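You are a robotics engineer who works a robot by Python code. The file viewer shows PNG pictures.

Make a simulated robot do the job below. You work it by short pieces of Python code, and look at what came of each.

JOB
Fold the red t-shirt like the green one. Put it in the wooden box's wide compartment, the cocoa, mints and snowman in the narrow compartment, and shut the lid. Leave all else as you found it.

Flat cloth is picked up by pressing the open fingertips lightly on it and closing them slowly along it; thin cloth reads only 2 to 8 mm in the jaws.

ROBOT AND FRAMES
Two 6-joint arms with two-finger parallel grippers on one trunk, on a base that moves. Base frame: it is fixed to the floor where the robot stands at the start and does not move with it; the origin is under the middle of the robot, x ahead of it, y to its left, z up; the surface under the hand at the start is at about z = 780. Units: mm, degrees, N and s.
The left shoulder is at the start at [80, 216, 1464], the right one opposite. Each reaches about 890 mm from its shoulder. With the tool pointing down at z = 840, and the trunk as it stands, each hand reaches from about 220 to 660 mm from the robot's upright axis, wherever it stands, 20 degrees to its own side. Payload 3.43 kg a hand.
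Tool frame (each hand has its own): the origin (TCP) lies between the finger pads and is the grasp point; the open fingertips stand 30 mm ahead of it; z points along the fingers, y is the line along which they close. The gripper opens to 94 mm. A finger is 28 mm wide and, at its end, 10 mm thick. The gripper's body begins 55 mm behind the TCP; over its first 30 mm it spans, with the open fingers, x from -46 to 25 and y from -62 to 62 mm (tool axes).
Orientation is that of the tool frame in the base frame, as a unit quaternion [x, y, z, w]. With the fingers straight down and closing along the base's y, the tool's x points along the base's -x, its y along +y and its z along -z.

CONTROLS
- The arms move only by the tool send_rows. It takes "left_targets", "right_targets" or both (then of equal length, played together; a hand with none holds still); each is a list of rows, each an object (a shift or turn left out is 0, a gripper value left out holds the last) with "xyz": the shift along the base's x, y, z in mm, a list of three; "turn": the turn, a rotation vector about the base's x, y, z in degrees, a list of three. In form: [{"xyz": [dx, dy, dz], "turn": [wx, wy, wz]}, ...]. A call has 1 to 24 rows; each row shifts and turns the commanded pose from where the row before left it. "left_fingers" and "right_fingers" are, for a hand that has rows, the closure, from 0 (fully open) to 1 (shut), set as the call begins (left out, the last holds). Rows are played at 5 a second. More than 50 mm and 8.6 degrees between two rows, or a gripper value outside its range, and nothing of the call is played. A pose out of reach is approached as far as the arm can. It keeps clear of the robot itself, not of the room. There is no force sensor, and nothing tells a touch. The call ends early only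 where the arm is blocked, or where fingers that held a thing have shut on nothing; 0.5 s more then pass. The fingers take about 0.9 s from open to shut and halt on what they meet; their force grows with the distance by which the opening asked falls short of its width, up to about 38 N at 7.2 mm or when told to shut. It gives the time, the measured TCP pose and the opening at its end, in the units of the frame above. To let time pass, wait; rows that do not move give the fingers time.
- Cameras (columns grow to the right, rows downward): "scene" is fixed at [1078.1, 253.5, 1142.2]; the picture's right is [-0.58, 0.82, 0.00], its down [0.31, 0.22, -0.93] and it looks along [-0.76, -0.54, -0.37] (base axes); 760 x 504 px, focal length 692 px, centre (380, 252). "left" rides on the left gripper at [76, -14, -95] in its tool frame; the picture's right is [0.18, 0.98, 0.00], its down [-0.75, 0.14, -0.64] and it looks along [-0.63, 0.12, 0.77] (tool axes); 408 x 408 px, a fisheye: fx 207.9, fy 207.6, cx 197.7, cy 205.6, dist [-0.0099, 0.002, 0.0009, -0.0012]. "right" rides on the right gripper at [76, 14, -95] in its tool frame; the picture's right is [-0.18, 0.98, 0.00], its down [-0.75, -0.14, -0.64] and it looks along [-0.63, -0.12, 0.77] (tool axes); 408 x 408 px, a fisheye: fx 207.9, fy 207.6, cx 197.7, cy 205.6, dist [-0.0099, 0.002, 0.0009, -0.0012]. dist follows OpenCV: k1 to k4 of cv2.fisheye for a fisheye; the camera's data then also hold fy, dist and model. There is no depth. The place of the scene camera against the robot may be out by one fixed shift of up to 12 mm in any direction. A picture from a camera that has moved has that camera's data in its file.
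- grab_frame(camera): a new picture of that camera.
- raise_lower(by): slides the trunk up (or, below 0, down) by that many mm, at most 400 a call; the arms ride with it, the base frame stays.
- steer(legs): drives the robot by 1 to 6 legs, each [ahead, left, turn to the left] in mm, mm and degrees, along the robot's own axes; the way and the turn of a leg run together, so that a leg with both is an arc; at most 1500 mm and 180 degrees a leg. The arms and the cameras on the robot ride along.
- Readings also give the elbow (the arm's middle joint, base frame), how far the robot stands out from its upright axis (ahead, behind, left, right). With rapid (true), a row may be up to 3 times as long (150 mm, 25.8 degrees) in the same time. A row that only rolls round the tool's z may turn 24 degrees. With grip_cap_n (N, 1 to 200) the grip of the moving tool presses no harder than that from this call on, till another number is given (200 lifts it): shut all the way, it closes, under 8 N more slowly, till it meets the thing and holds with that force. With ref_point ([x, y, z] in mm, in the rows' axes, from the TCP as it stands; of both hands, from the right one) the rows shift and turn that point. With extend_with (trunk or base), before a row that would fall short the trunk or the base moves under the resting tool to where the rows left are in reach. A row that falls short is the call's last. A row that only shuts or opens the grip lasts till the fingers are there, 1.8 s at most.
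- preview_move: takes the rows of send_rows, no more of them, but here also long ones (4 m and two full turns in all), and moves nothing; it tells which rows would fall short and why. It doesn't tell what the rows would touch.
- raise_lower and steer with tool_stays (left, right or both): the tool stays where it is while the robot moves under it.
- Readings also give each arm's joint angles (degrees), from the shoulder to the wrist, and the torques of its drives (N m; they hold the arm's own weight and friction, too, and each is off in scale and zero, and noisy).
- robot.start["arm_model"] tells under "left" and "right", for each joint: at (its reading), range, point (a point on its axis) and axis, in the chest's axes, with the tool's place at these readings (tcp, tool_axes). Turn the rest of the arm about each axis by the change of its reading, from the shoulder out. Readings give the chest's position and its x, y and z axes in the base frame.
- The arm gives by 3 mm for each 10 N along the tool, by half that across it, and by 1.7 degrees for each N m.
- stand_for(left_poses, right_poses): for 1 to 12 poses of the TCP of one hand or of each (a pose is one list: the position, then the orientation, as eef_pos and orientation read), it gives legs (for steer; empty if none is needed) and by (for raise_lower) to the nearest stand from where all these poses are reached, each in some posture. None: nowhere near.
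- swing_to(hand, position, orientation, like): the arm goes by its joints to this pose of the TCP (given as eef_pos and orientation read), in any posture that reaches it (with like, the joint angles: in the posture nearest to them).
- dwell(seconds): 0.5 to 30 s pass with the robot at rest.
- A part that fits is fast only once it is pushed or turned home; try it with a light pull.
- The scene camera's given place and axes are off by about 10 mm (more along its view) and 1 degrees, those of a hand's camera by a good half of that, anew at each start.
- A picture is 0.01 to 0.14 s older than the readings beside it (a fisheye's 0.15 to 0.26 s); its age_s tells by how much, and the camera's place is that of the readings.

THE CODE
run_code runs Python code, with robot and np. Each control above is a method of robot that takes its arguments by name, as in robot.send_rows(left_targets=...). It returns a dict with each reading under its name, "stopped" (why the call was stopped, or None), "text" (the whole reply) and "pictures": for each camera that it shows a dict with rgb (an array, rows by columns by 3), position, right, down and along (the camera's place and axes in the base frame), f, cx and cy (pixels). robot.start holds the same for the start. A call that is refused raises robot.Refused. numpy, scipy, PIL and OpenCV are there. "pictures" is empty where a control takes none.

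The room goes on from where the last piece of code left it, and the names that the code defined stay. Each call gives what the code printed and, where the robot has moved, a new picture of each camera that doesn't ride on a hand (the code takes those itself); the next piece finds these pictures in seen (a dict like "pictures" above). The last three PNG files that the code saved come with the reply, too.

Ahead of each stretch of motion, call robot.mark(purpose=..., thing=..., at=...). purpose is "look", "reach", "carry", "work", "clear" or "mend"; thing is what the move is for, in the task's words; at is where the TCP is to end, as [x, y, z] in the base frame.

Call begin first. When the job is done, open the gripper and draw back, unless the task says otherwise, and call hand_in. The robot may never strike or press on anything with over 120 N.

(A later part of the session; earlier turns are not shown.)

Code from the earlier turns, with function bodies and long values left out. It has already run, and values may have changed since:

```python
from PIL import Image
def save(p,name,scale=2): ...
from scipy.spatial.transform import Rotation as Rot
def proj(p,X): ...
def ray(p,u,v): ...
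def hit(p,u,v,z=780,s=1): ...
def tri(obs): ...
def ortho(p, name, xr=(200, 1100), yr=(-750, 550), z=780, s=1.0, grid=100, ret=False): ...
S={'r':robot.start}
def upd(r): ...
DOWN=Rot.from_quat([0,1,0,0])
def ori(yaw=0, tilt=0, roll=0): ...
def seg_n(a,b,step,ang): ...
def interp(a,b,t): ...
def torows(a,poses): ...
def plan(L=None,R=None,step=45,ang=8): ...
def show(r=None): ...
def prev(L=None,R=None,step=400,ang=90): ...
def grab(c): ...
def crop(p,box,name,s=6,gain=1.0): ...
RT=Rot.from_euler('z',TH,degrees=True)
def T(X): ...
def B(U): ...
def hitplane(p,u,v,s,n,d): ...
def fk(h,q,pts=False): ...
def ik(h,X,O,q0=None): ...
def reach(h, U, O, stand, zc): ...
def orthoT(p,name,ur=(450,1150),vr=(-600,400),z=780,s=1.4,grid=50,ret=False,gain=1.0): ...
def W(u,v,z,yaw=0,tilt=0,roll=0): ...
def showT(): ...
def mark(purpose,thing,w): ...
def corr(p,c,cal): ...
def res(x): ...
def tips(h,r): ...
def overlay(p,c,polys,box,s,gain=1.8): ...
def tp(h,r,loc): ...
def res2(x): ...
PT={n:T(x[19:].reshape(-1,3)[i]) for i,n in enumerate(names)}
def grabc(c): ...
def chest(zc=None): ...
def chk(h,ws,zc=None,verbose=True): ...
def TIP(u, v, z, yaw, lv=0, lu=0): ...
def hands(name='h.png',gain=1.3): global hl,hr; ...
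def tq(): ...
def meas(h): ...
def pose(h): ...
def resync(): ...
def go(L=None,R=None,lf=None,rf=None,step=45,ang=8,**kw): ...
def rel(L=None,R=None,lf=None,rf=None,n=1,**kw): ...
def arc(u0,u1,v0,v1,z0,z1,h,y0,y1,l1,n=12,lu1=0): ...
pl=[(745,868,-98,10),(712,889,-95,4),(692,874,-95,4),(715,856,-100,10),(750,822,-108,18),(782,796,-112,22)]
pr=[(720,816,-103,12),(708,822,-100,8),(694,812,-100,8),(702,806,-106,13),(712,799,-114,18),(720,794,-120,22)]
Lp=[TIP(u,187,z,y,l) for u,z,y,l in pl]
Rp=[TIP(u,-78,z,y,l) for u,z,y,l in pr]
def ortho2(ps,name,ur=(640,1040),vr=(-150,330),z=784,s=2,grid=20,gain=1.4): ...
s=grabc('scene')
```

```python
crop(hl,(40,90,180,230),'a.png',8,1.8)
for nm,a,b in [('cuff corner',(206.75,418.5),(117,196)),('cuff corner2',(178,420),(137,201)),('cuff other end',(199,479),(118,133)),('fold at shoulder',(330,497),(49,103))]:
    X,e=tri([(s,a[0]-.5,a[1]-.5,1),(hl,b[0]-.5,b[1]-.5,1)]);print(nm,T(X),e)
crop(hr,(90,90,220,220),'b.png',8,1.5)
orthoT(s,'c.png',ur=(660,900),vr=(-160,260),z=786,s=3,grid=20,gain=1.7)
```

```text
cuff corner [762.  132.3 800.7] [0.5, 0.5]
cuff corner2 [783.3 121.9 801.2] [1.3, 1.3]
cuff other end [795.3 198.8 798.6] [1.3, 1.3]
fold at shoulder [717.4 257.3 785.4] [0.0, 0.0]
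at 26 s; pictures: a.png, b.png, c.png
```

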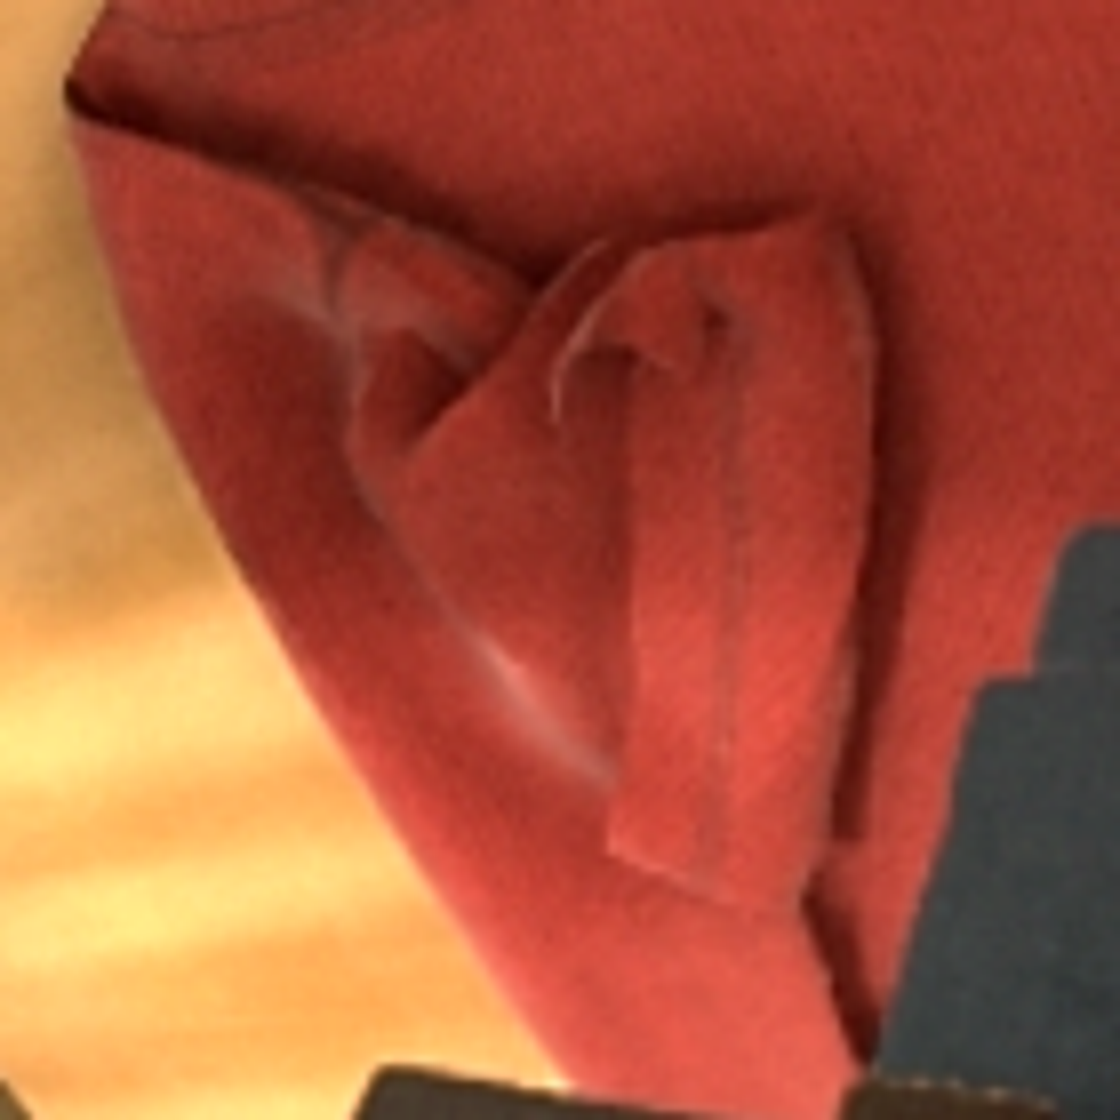

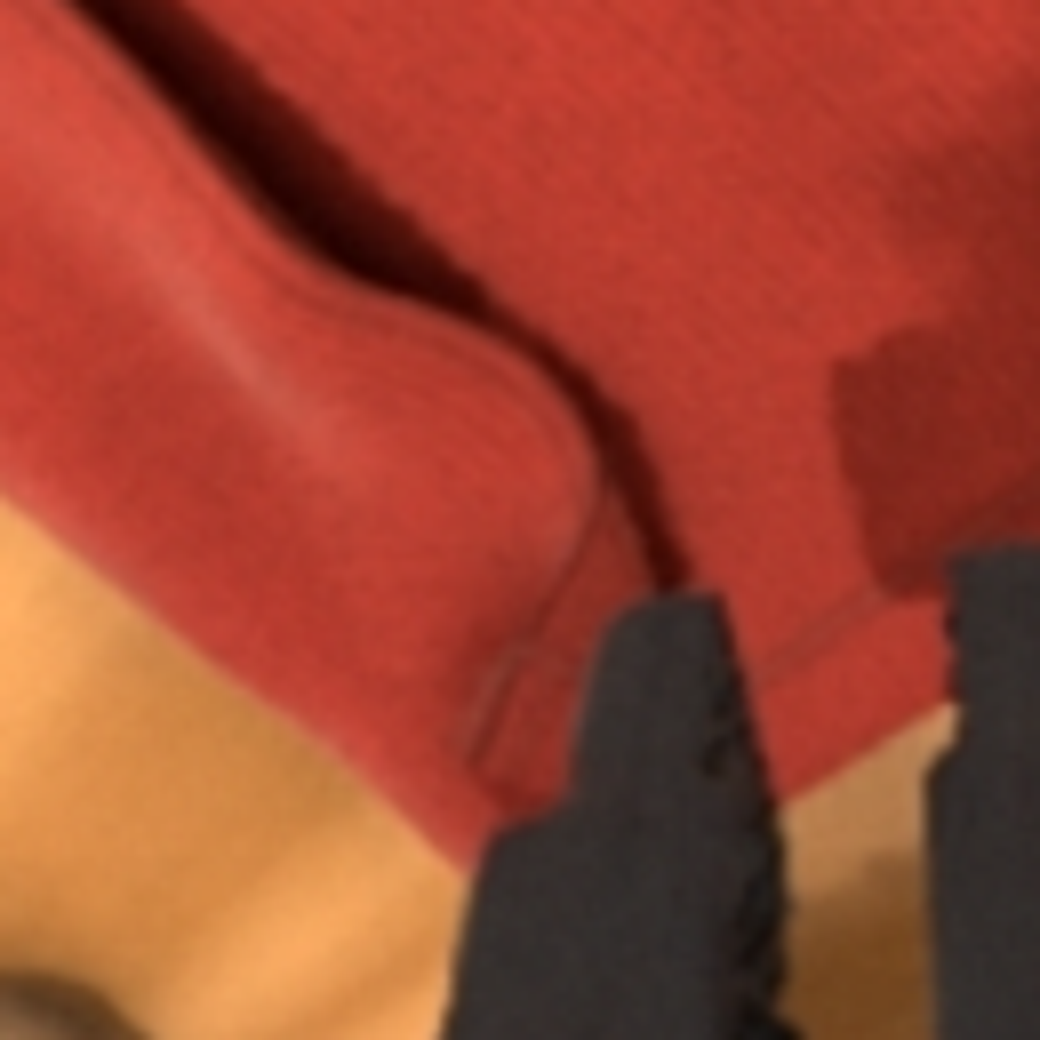

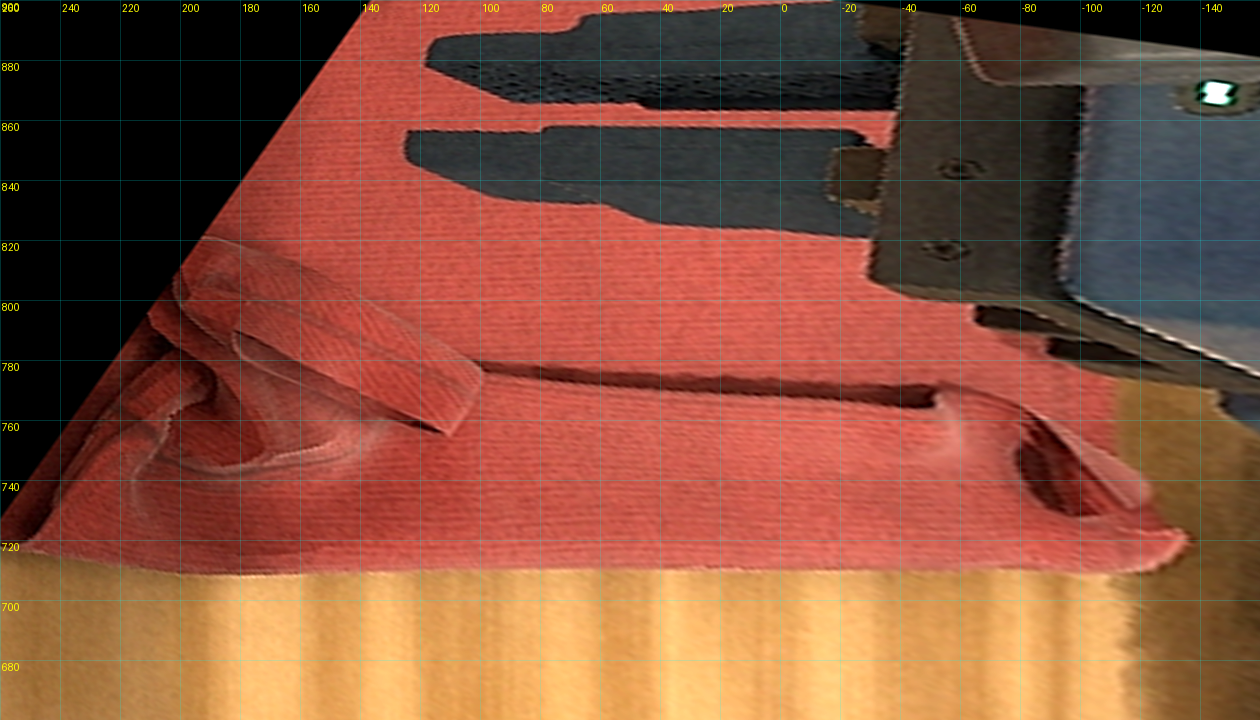

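```python
Lp=[TIP(775,183,822,-116),TIP(753,192,806,-116),TIP(756,191,791,-116),TIP(860,143,790,-116),TIP(885,145,825,-118)]
Rp=[TIP(735,-82,818,-125),TIP(716,-78,802,-125),TIP(718,-79,791,-125),TIP(782,-112,789,-125),TIP(805,-105,825,-125)]
print(chk('left',Lp,None,False),chk('right',Rp,None,False))
mark('mend','red t-shirt',Lp[-1])
go(L=Lp,R=Rp,lf=1.0,rf=1.0,step=[40,25,10,13,30]); showT()
hands(); s=grabc('scene'); crop(s,(60,250,420,504),'s.png',4,1.5); ortho2([hl,hr],'o.png')
```

```text
[0. 0. 0. 0. 0.] [0. 0. 0. 0. 0.]
t 30.2 stopped None trunk [-741.0, 99.0]
left [885.6 145.3 855.1] ytr [-117.8   -0.    -0.1] w 0.0 q [ -13.5   30.3    0.    56.5    0.   -86.8 -105.2] elb [ 578.6  214.2 1115. ]
right [ 805.5 -104.2  855.6] ytr [-124.9    0.4   -0.1] w 0.0 q [ -8.   12.8   0.   83.2  -0.2 -96.3 133.7] elb [ 490.3 -152.  1065. ]
at 30 s; pictures: scene, h.png, s.png, o.png
```

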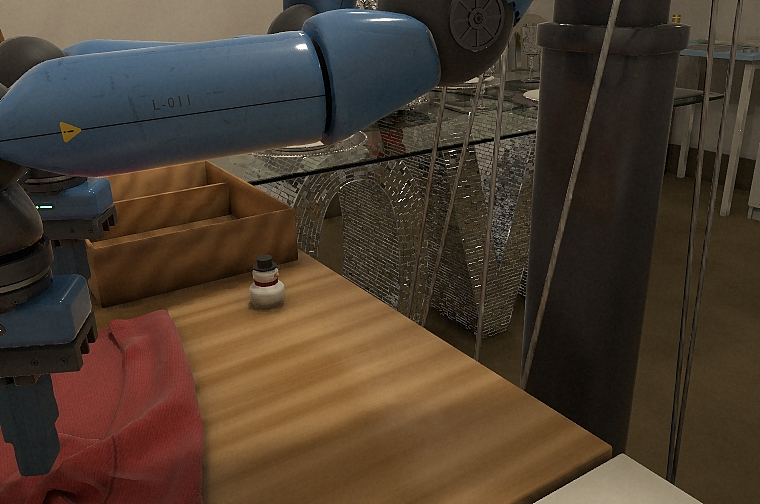

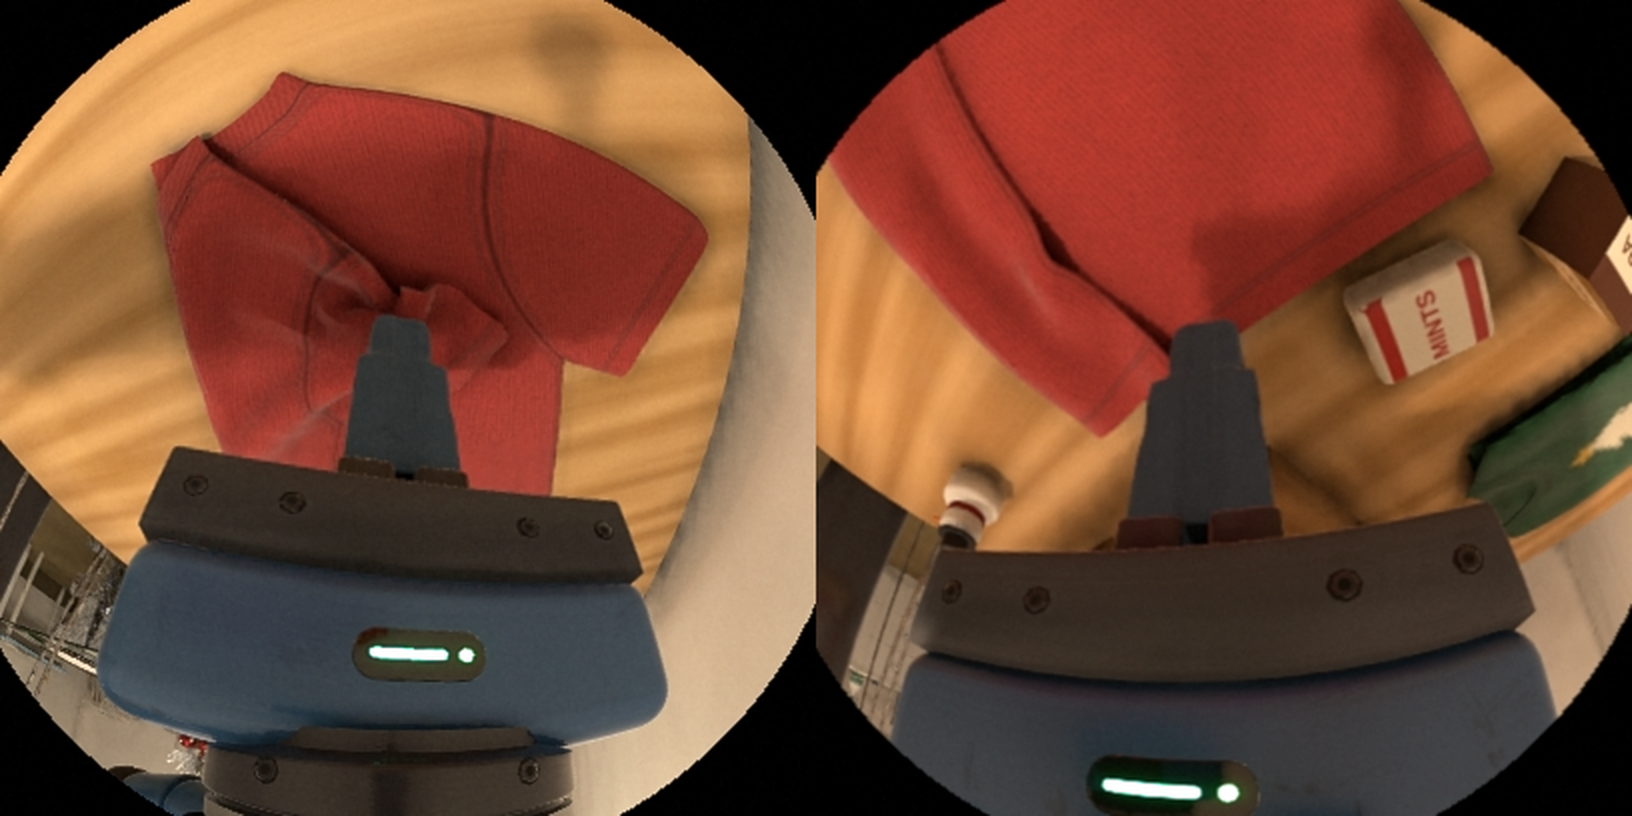

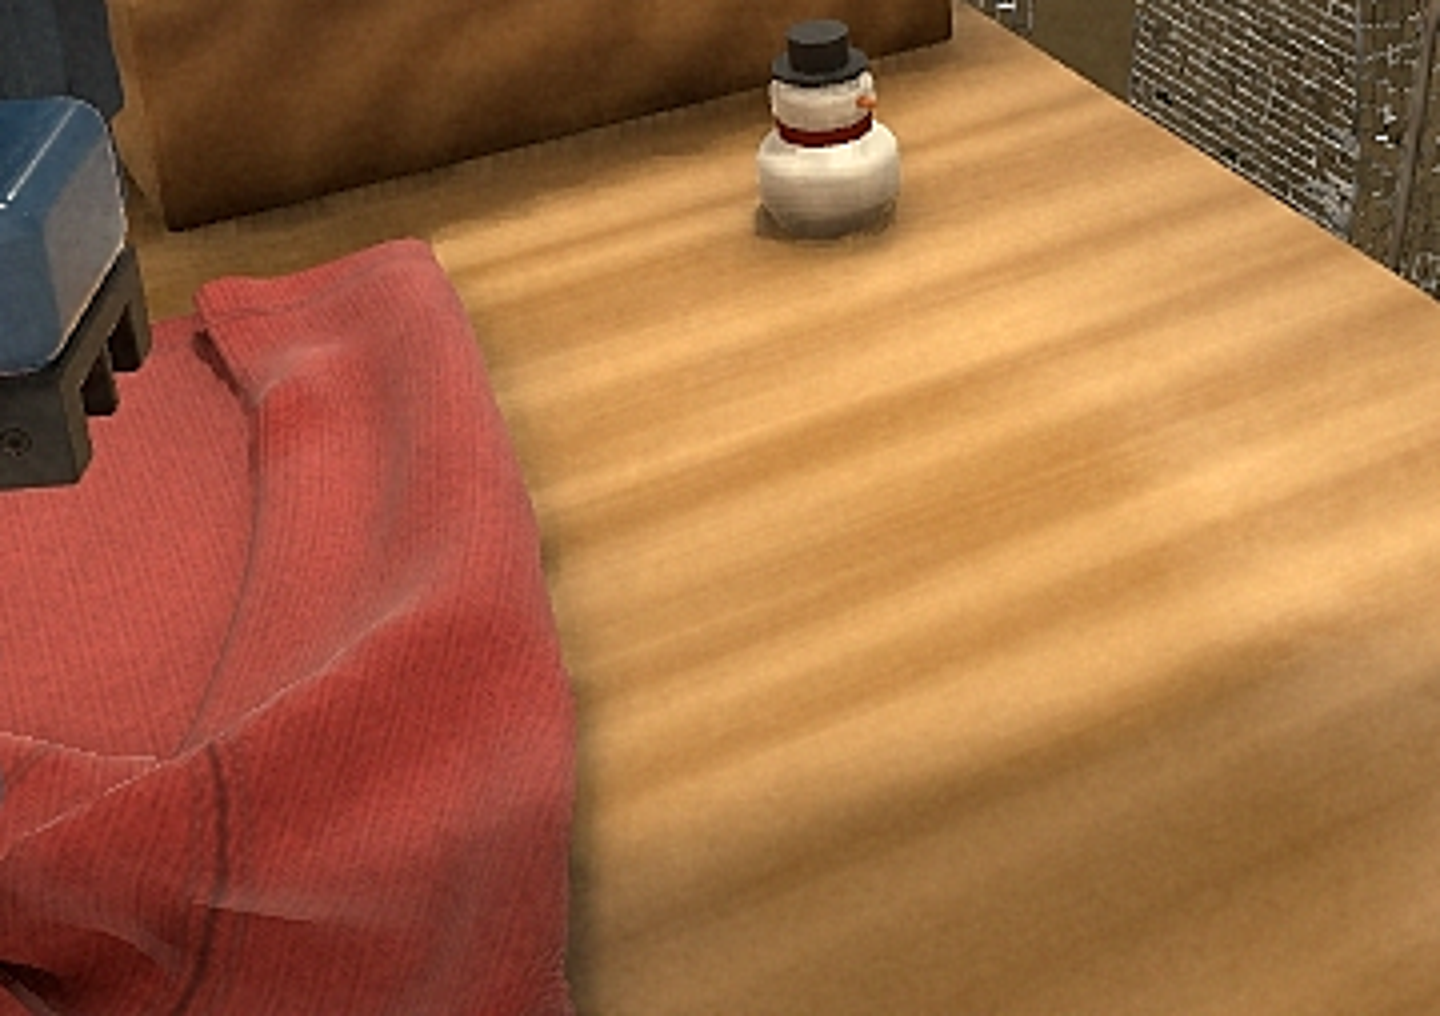

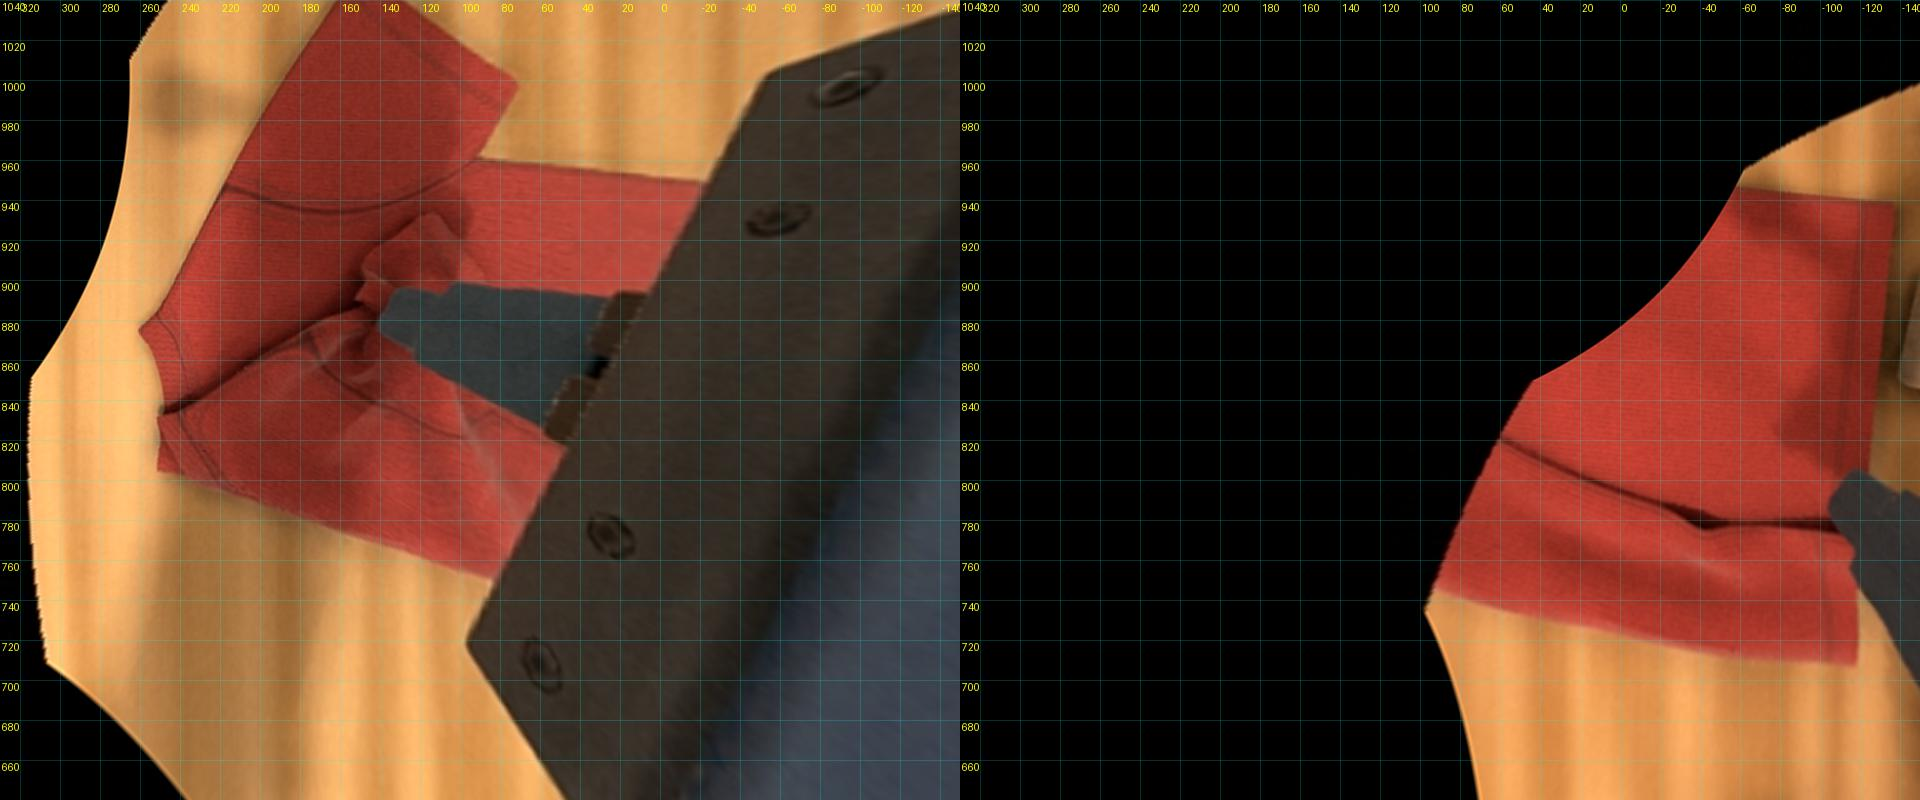

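```python
hl0=hl
w=TIP(900,118,828,-116)
mark('mend','red t-shirt',w)
go(L=[w],lf=0.35,step=12); showT()
hands(); crop(hl,(110,80,330,260),'a.png',6,1.8); orthoT(hl,'o.png',ur=(760,1090),vr=(0,300),z=788,s=3,grid=20,gain=1.6)
```

```text
t 31.2 stopped None trunk [-741.0, 99.0]
left [900.2 118.2 857.4] ytr [-115.9   -0.     0.3] w 60.9 q [ -15.9   34.8    0.    49.1    0.   -83.7 -100.9] elb [ 598.2  199.1 1133. ]
right [ 805.4 -104.1  855.2] ytr [-124.9    0.4   -0.1] w 0.0 q [ -8.   12.8   0.   83.2  -0.2 -96.3 133.7] elb [ 490.3 -152.  1065. ]
at 31 s; pictures: scene, h.png, a.png, o.png
```

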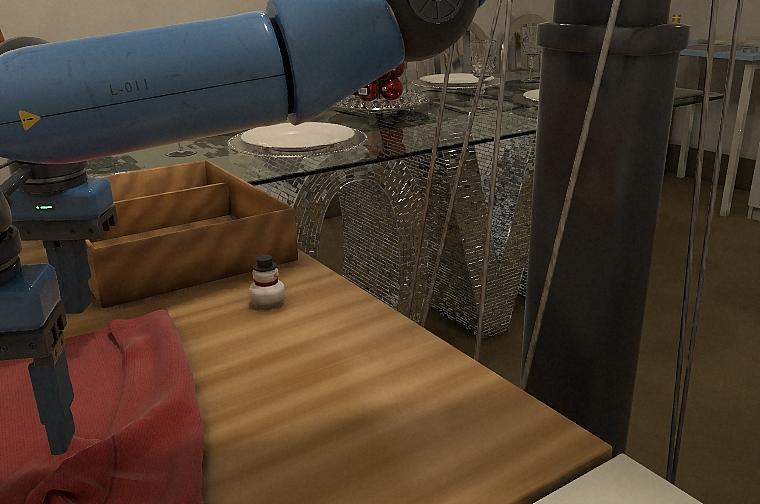

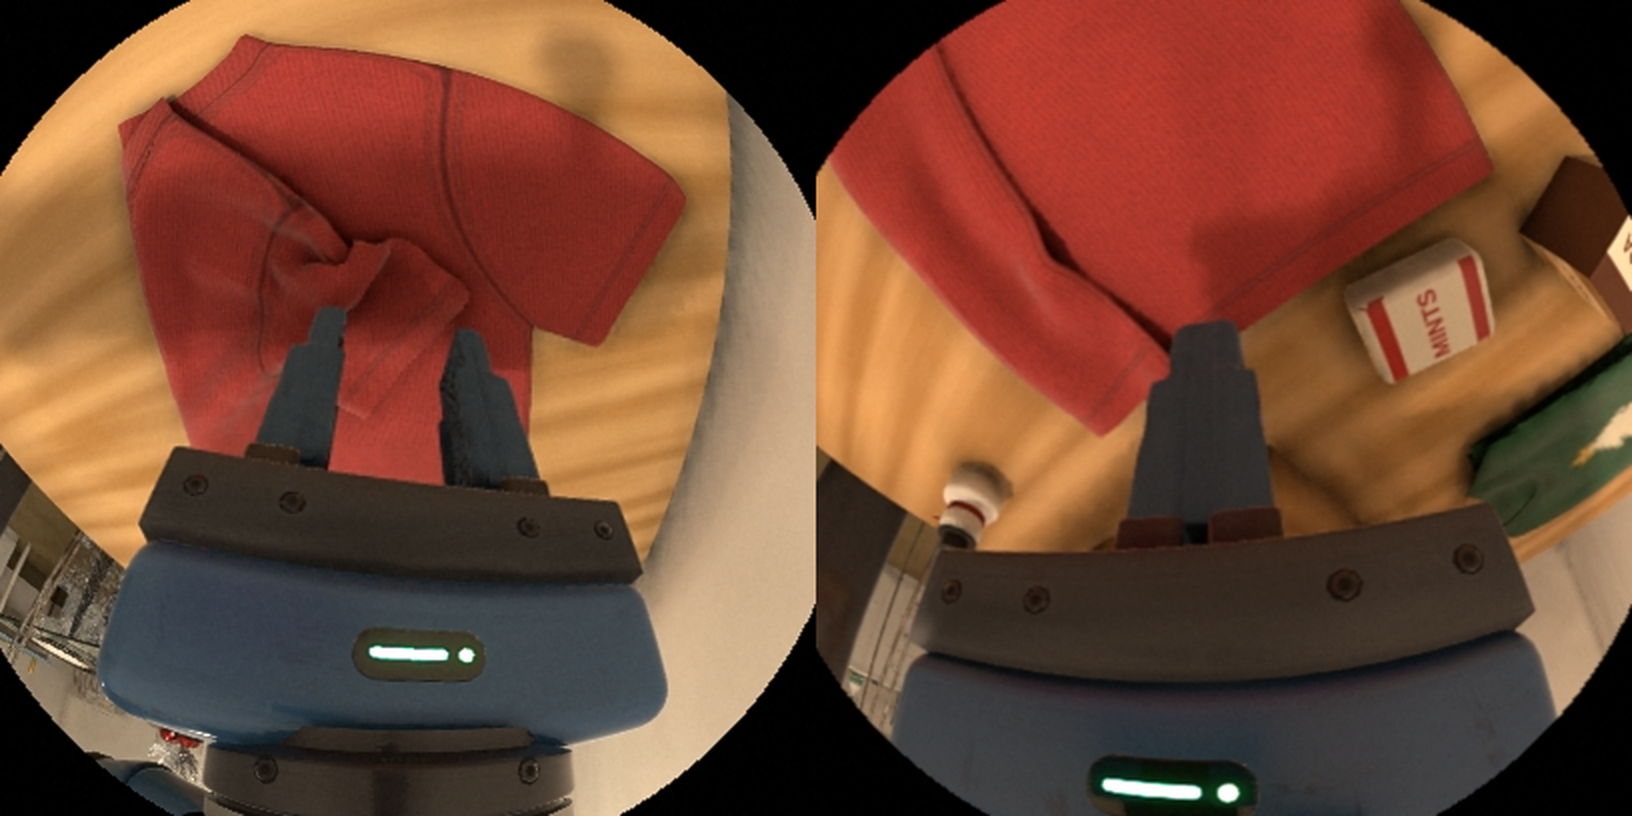

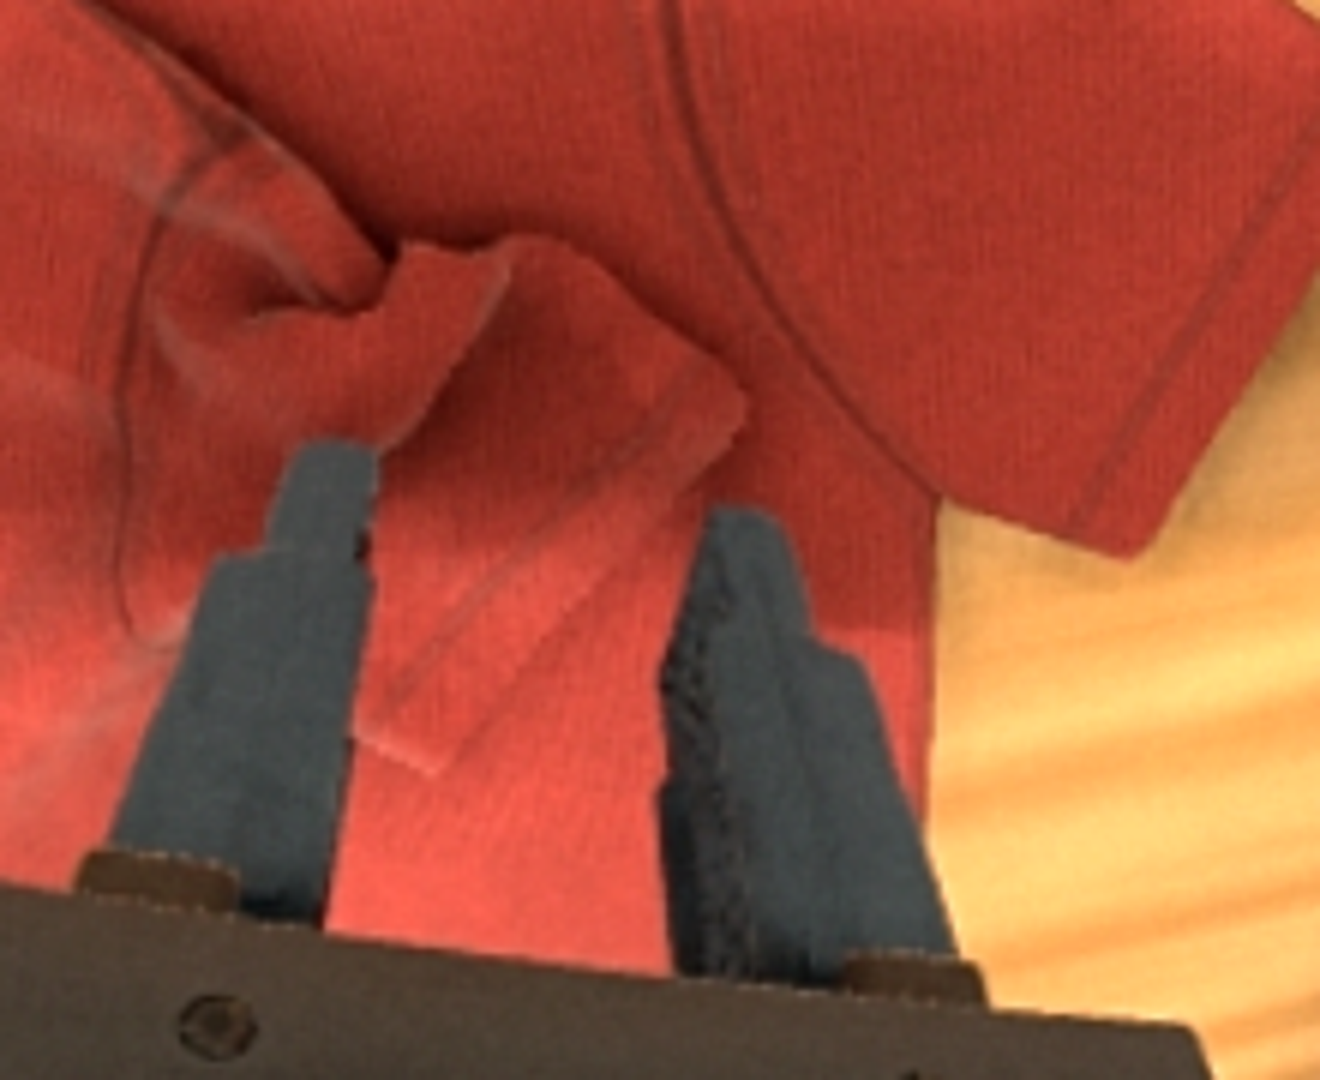

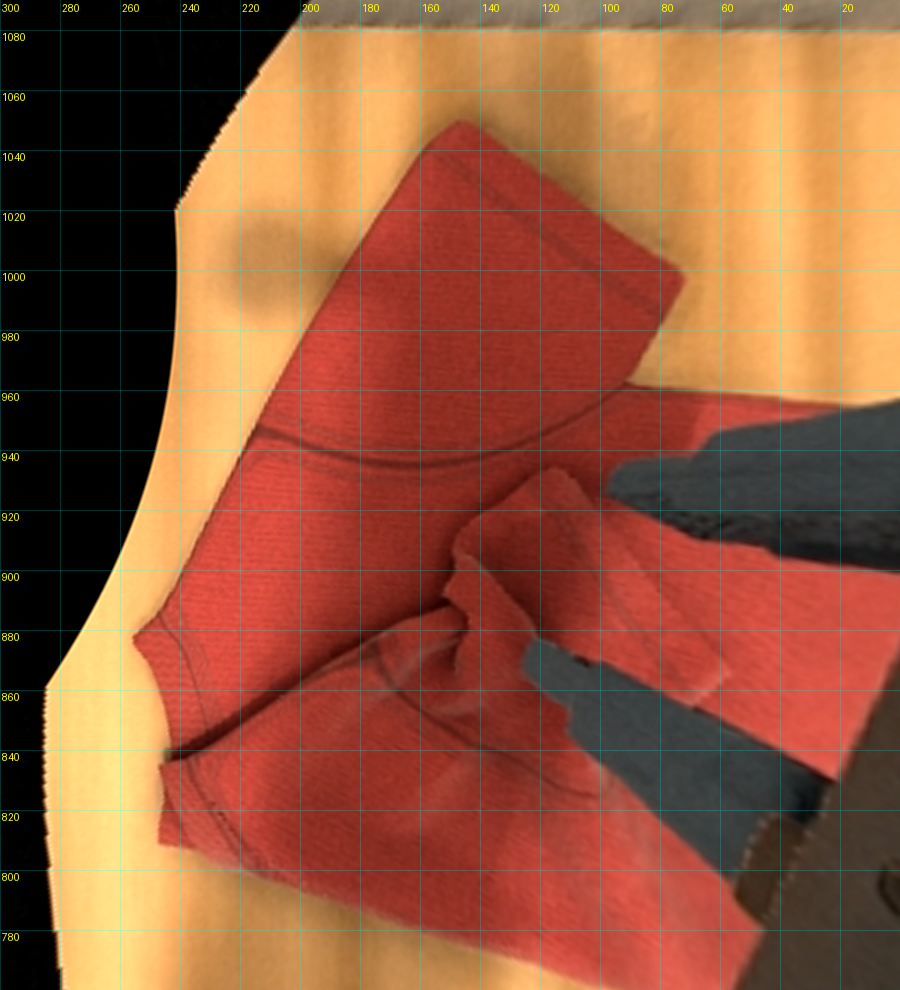

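```python
A=[]
for p in (hl0,hl):
    orthoT(p,'_t.jpg',ur=(830,970),vr=(60,200),z=790,s=6,grid=10,gain=2.0); A.append(np.array(Image.open('_t.jpg')))
Image.fromarray(np.hstack(A)).save('o.png')
print(T(hl0['position']),T(hl['position']))
```

```text
[910.6 222.4 959.6] [922.  196.4 961.9]
at 31 s; pictures: o.png
```

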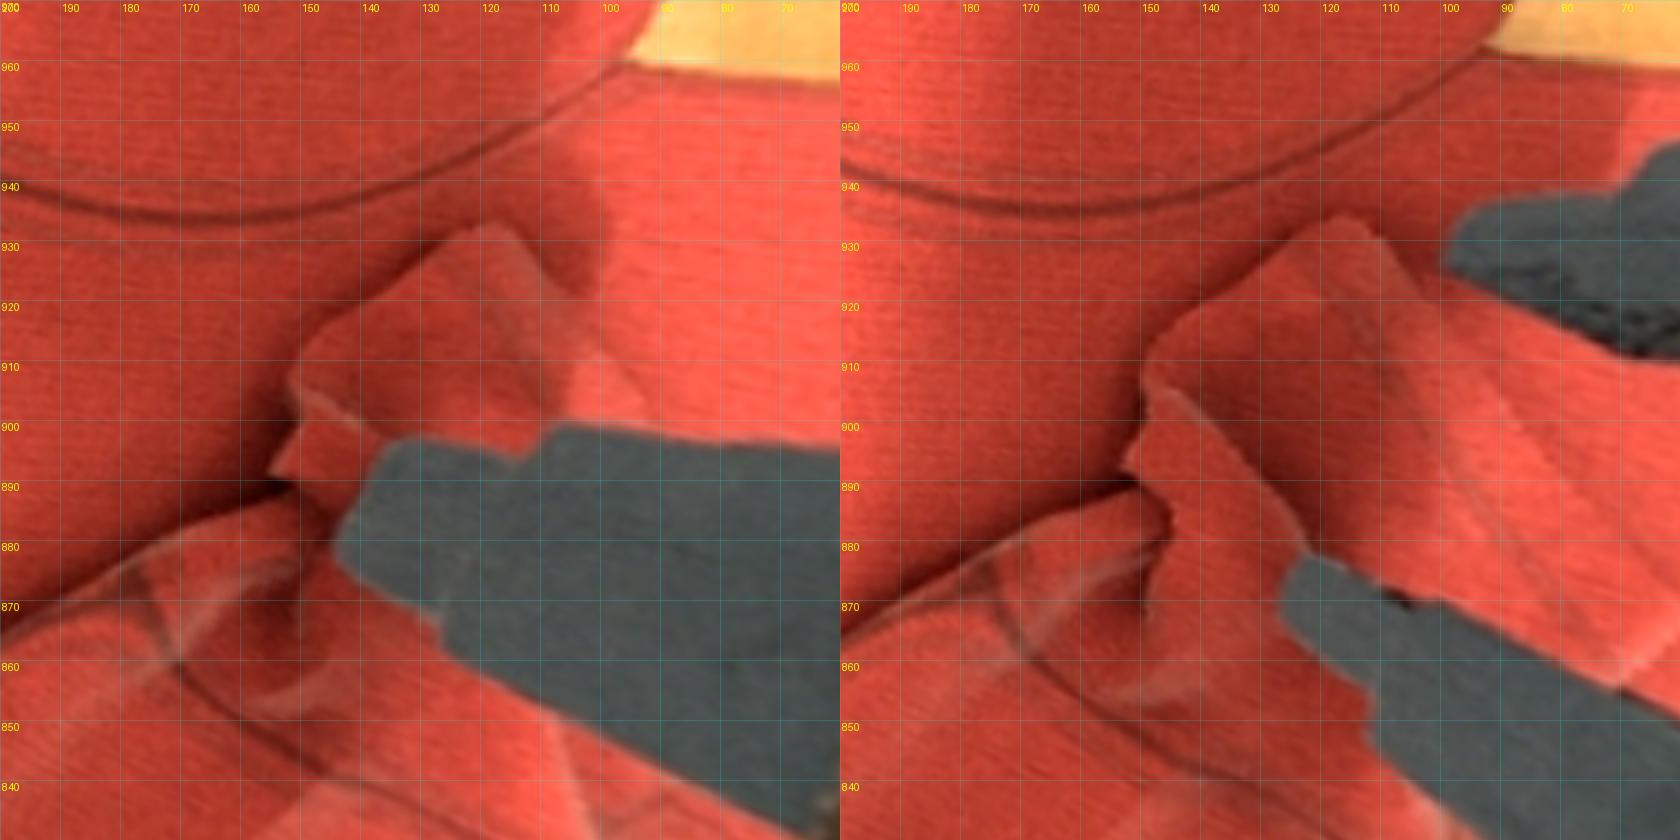

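```python
def TIP2(u,v,z,yaw,lean=0,tilt=0):
    # lean about the tool's own x, tilt about its own y
    O=RT*Rot.from_euler('z',yaw,degrees=True)*Rot.from_euler('y',-tilt,degrees=True)*Rot.from_euler('x',lean,degrees=True)*DOWN
    return (B([u,v,z])-O.apply([0,0,30]),O)
g=TIP2(909.2,108.8,784.5,-138.6,-2.5)
print('finger tips',[T(g[0]+g[1].apply([0,s_*20,30])) for s_ in(1,-1)])
mark('mend','red t-shirt',g)
upd(robot.raise_lower(by=-45,tool_stays='both')); resync(); showT()
print(chk('left',[g]))
go(L=[TIP2(909.2,108.8,797,-138.6,-2.5),g],lf=0.67,step=[14,5]); showT(); tq()
hands(); crop(hl,(110,80,330,260),'a.png',6,1.8)
```

```text
finger tips [array([922.4,  93.8, 783.6]), array([896. , 123.8, 785.4])]
t 32.5 stopped None trunk [-696.0, 144.0]
left [900.4 118.5 858.1] ytr [-115.9    0.1    0.2] w 60.9 q [ -15.8   33.3    0.    60.     0.1  -93.1 -100.9] elb [ 590.8  201.7 1082. ]
right [ 805.3 -104.2  855.7] ytr [-124.9    0.4    0. ] w 0.0 q [  -8.    13.2    0.    90.8   -0.2 -104.2  133.7] elb [ 492.5 -152.2 1020. ]
left [910.1 107.8 814.5] q [ -17.1   40.8    0.    38.6   -1.3  -81.5 -122.1] err 0.0 elb [ 623.1  187.  1114.2] wr [ 916.   101.1 1019.3]
[0.]
t 34.1 stopped None trunk [-696.0, 144.0]
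left [910.5 107.5 814.6] ytr [-138.7   -0.    -2.8] w 30.9 q [ -17.2   41.     0.    38.2   -1.6  -81.5 -122. ] elb [ 624.2  186.4 1115.9]
right [ 805.3 -104.3  855.3] ytr [-124.9    0.4   -0.1] w 0.0 q [  -8.    13.2    0.    90.7   -0.2 -104.2  133.7] elb [ 492.5 -152.2 1020. ]
{'left': [0.31, 14.64, 0.45, 5.31, -0.04, 0.16, 0.09], 'right': [-0.1, 12.26, 0.44, 7.57, -0.11, 0.08, -0.17]}
at 34 s; pictures: scene, h.png, a.png
```

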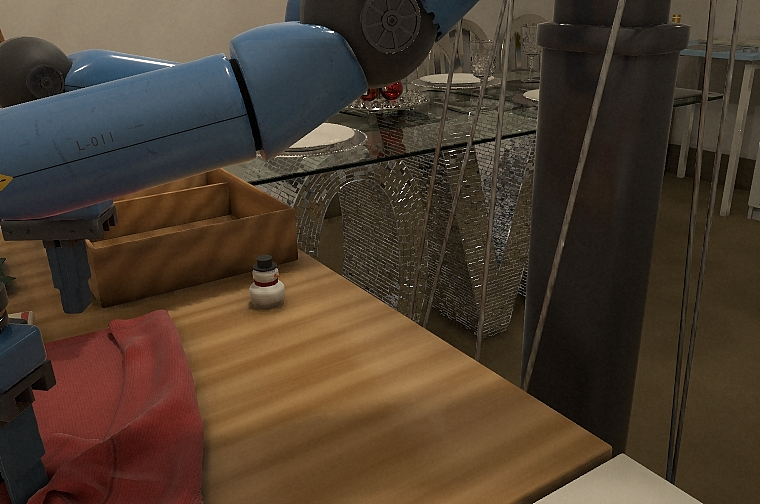

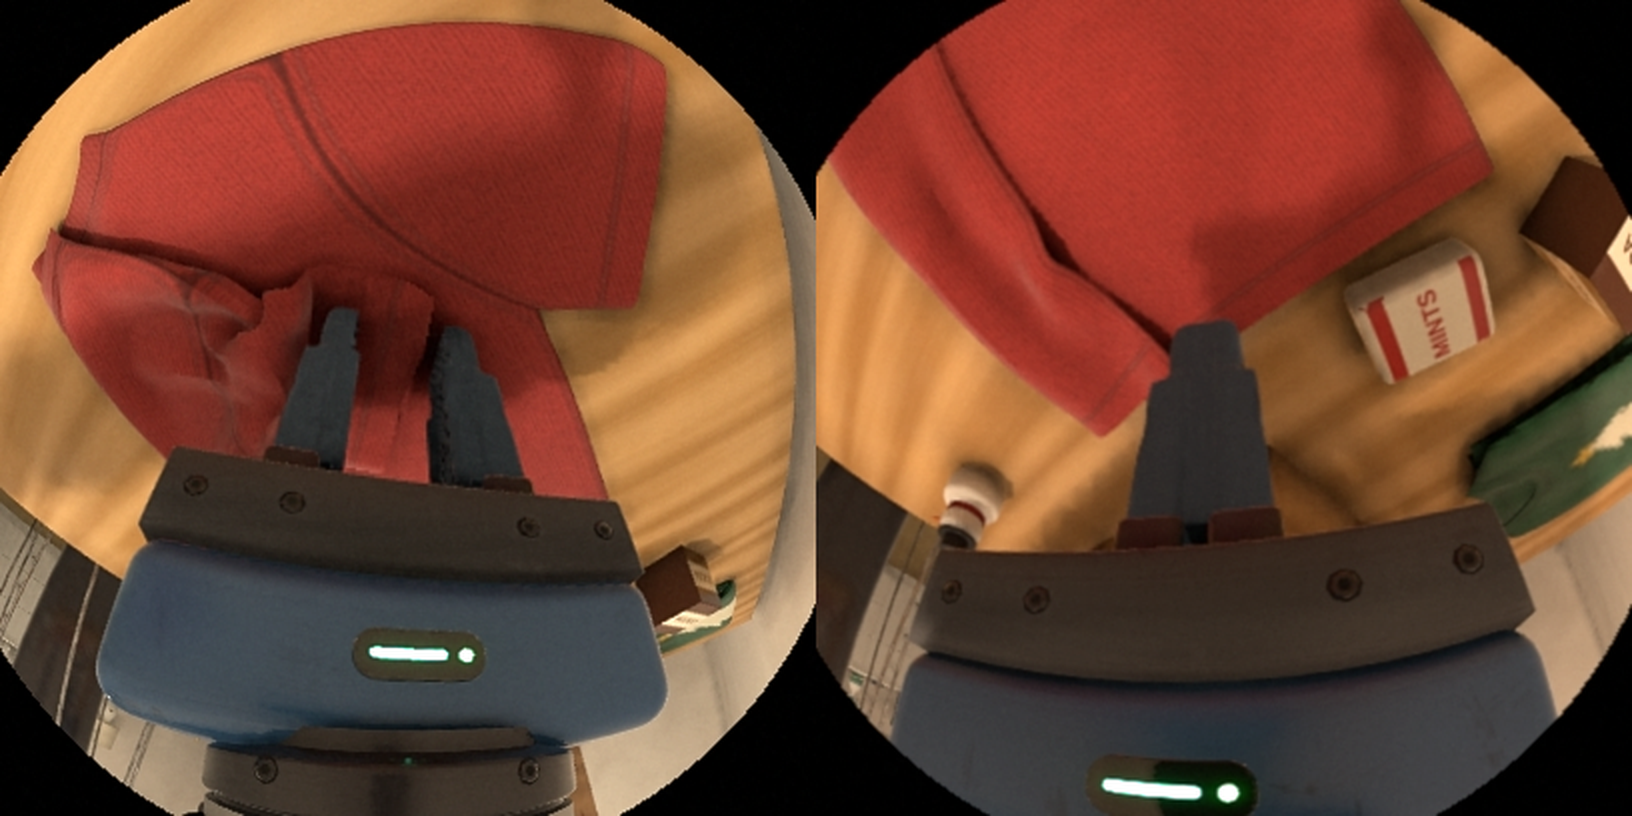

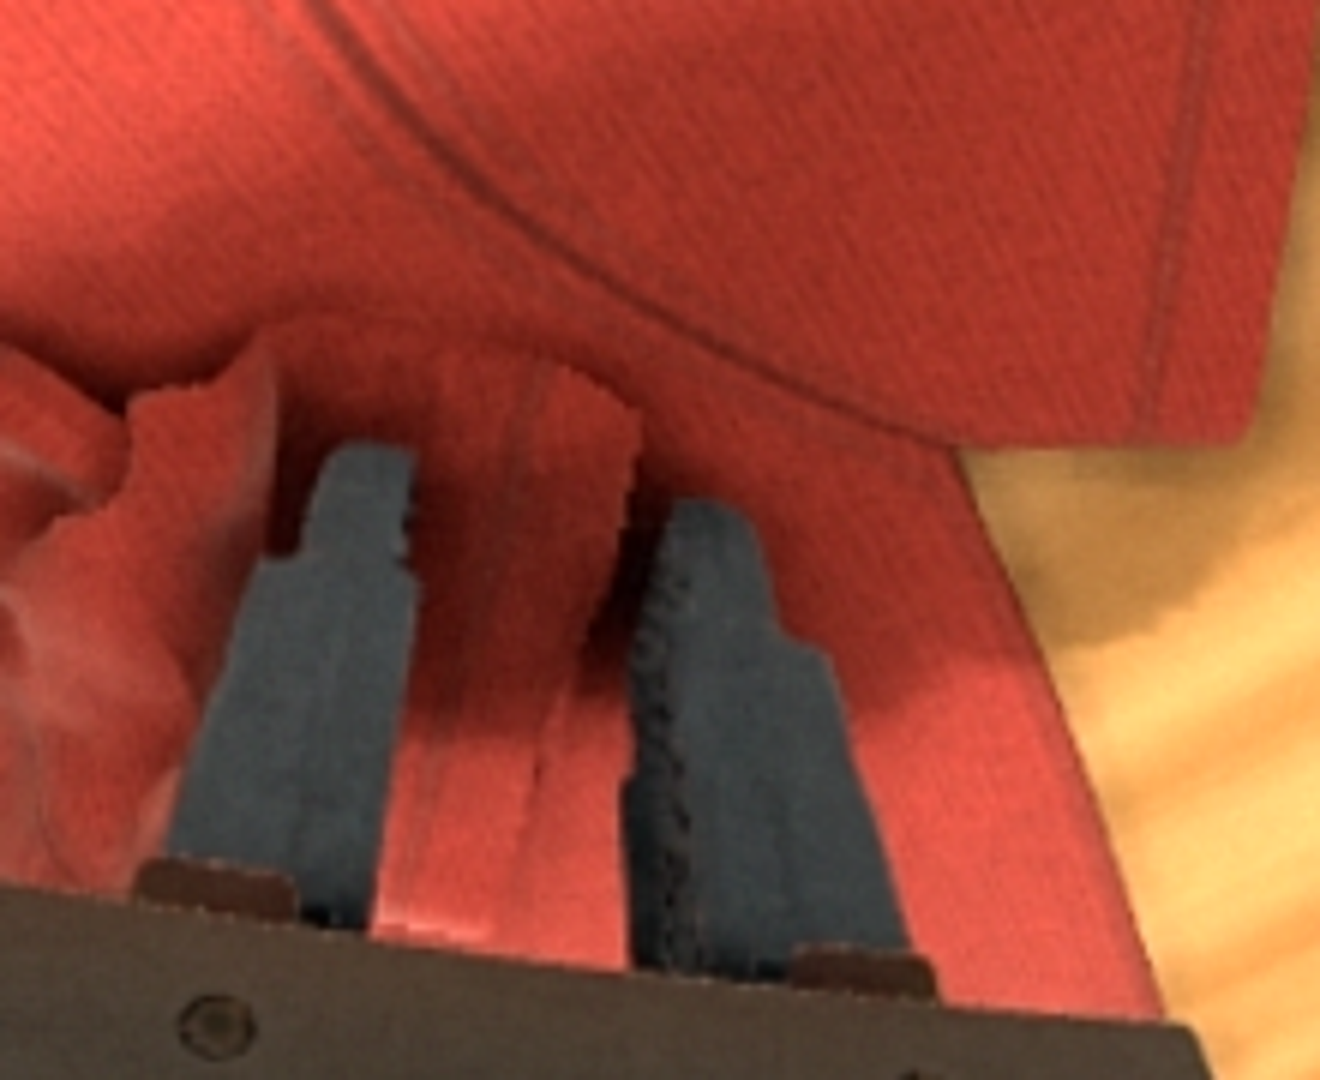

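```python
nI=np.array([-.66,.75,0])
rel(L=nI*6,lf=0.83); rel(L=nI*6,lf=1.0,n=2); showT(); tq()
hands(); crop(hl,(110,80,330,260),'a.png',6,1.8)
```

```text
t 35.7 stopped None trunk [-696.0, 144.0]
left [901.9 116.4 814.2] ytr [-138.7   -0.    -2.8] w 5.1 q [ -16.6   37.7    0.    44.2   -1.6  -84.2 -122.7] elb [ 610.1  192.9 1101. ]
right [ 805.3 -104.3  855.3] ytr [-124.9    0.4   -0.1] w 0.0 q [  -8.    13.2    0.    90.7   -0.2 -104.2  133.7] elb [ 492.5 -152.2 1020. ]
{'left': [1.22, 13.49, 0.21, 5.18, -0.16, -0.27, 0.02], 'right': [-0.15, 11.97, 0.77, 7.47, -0.01, 0.0, -0.21]}
at 36 s; pictures: scene, h.png, a.png
```

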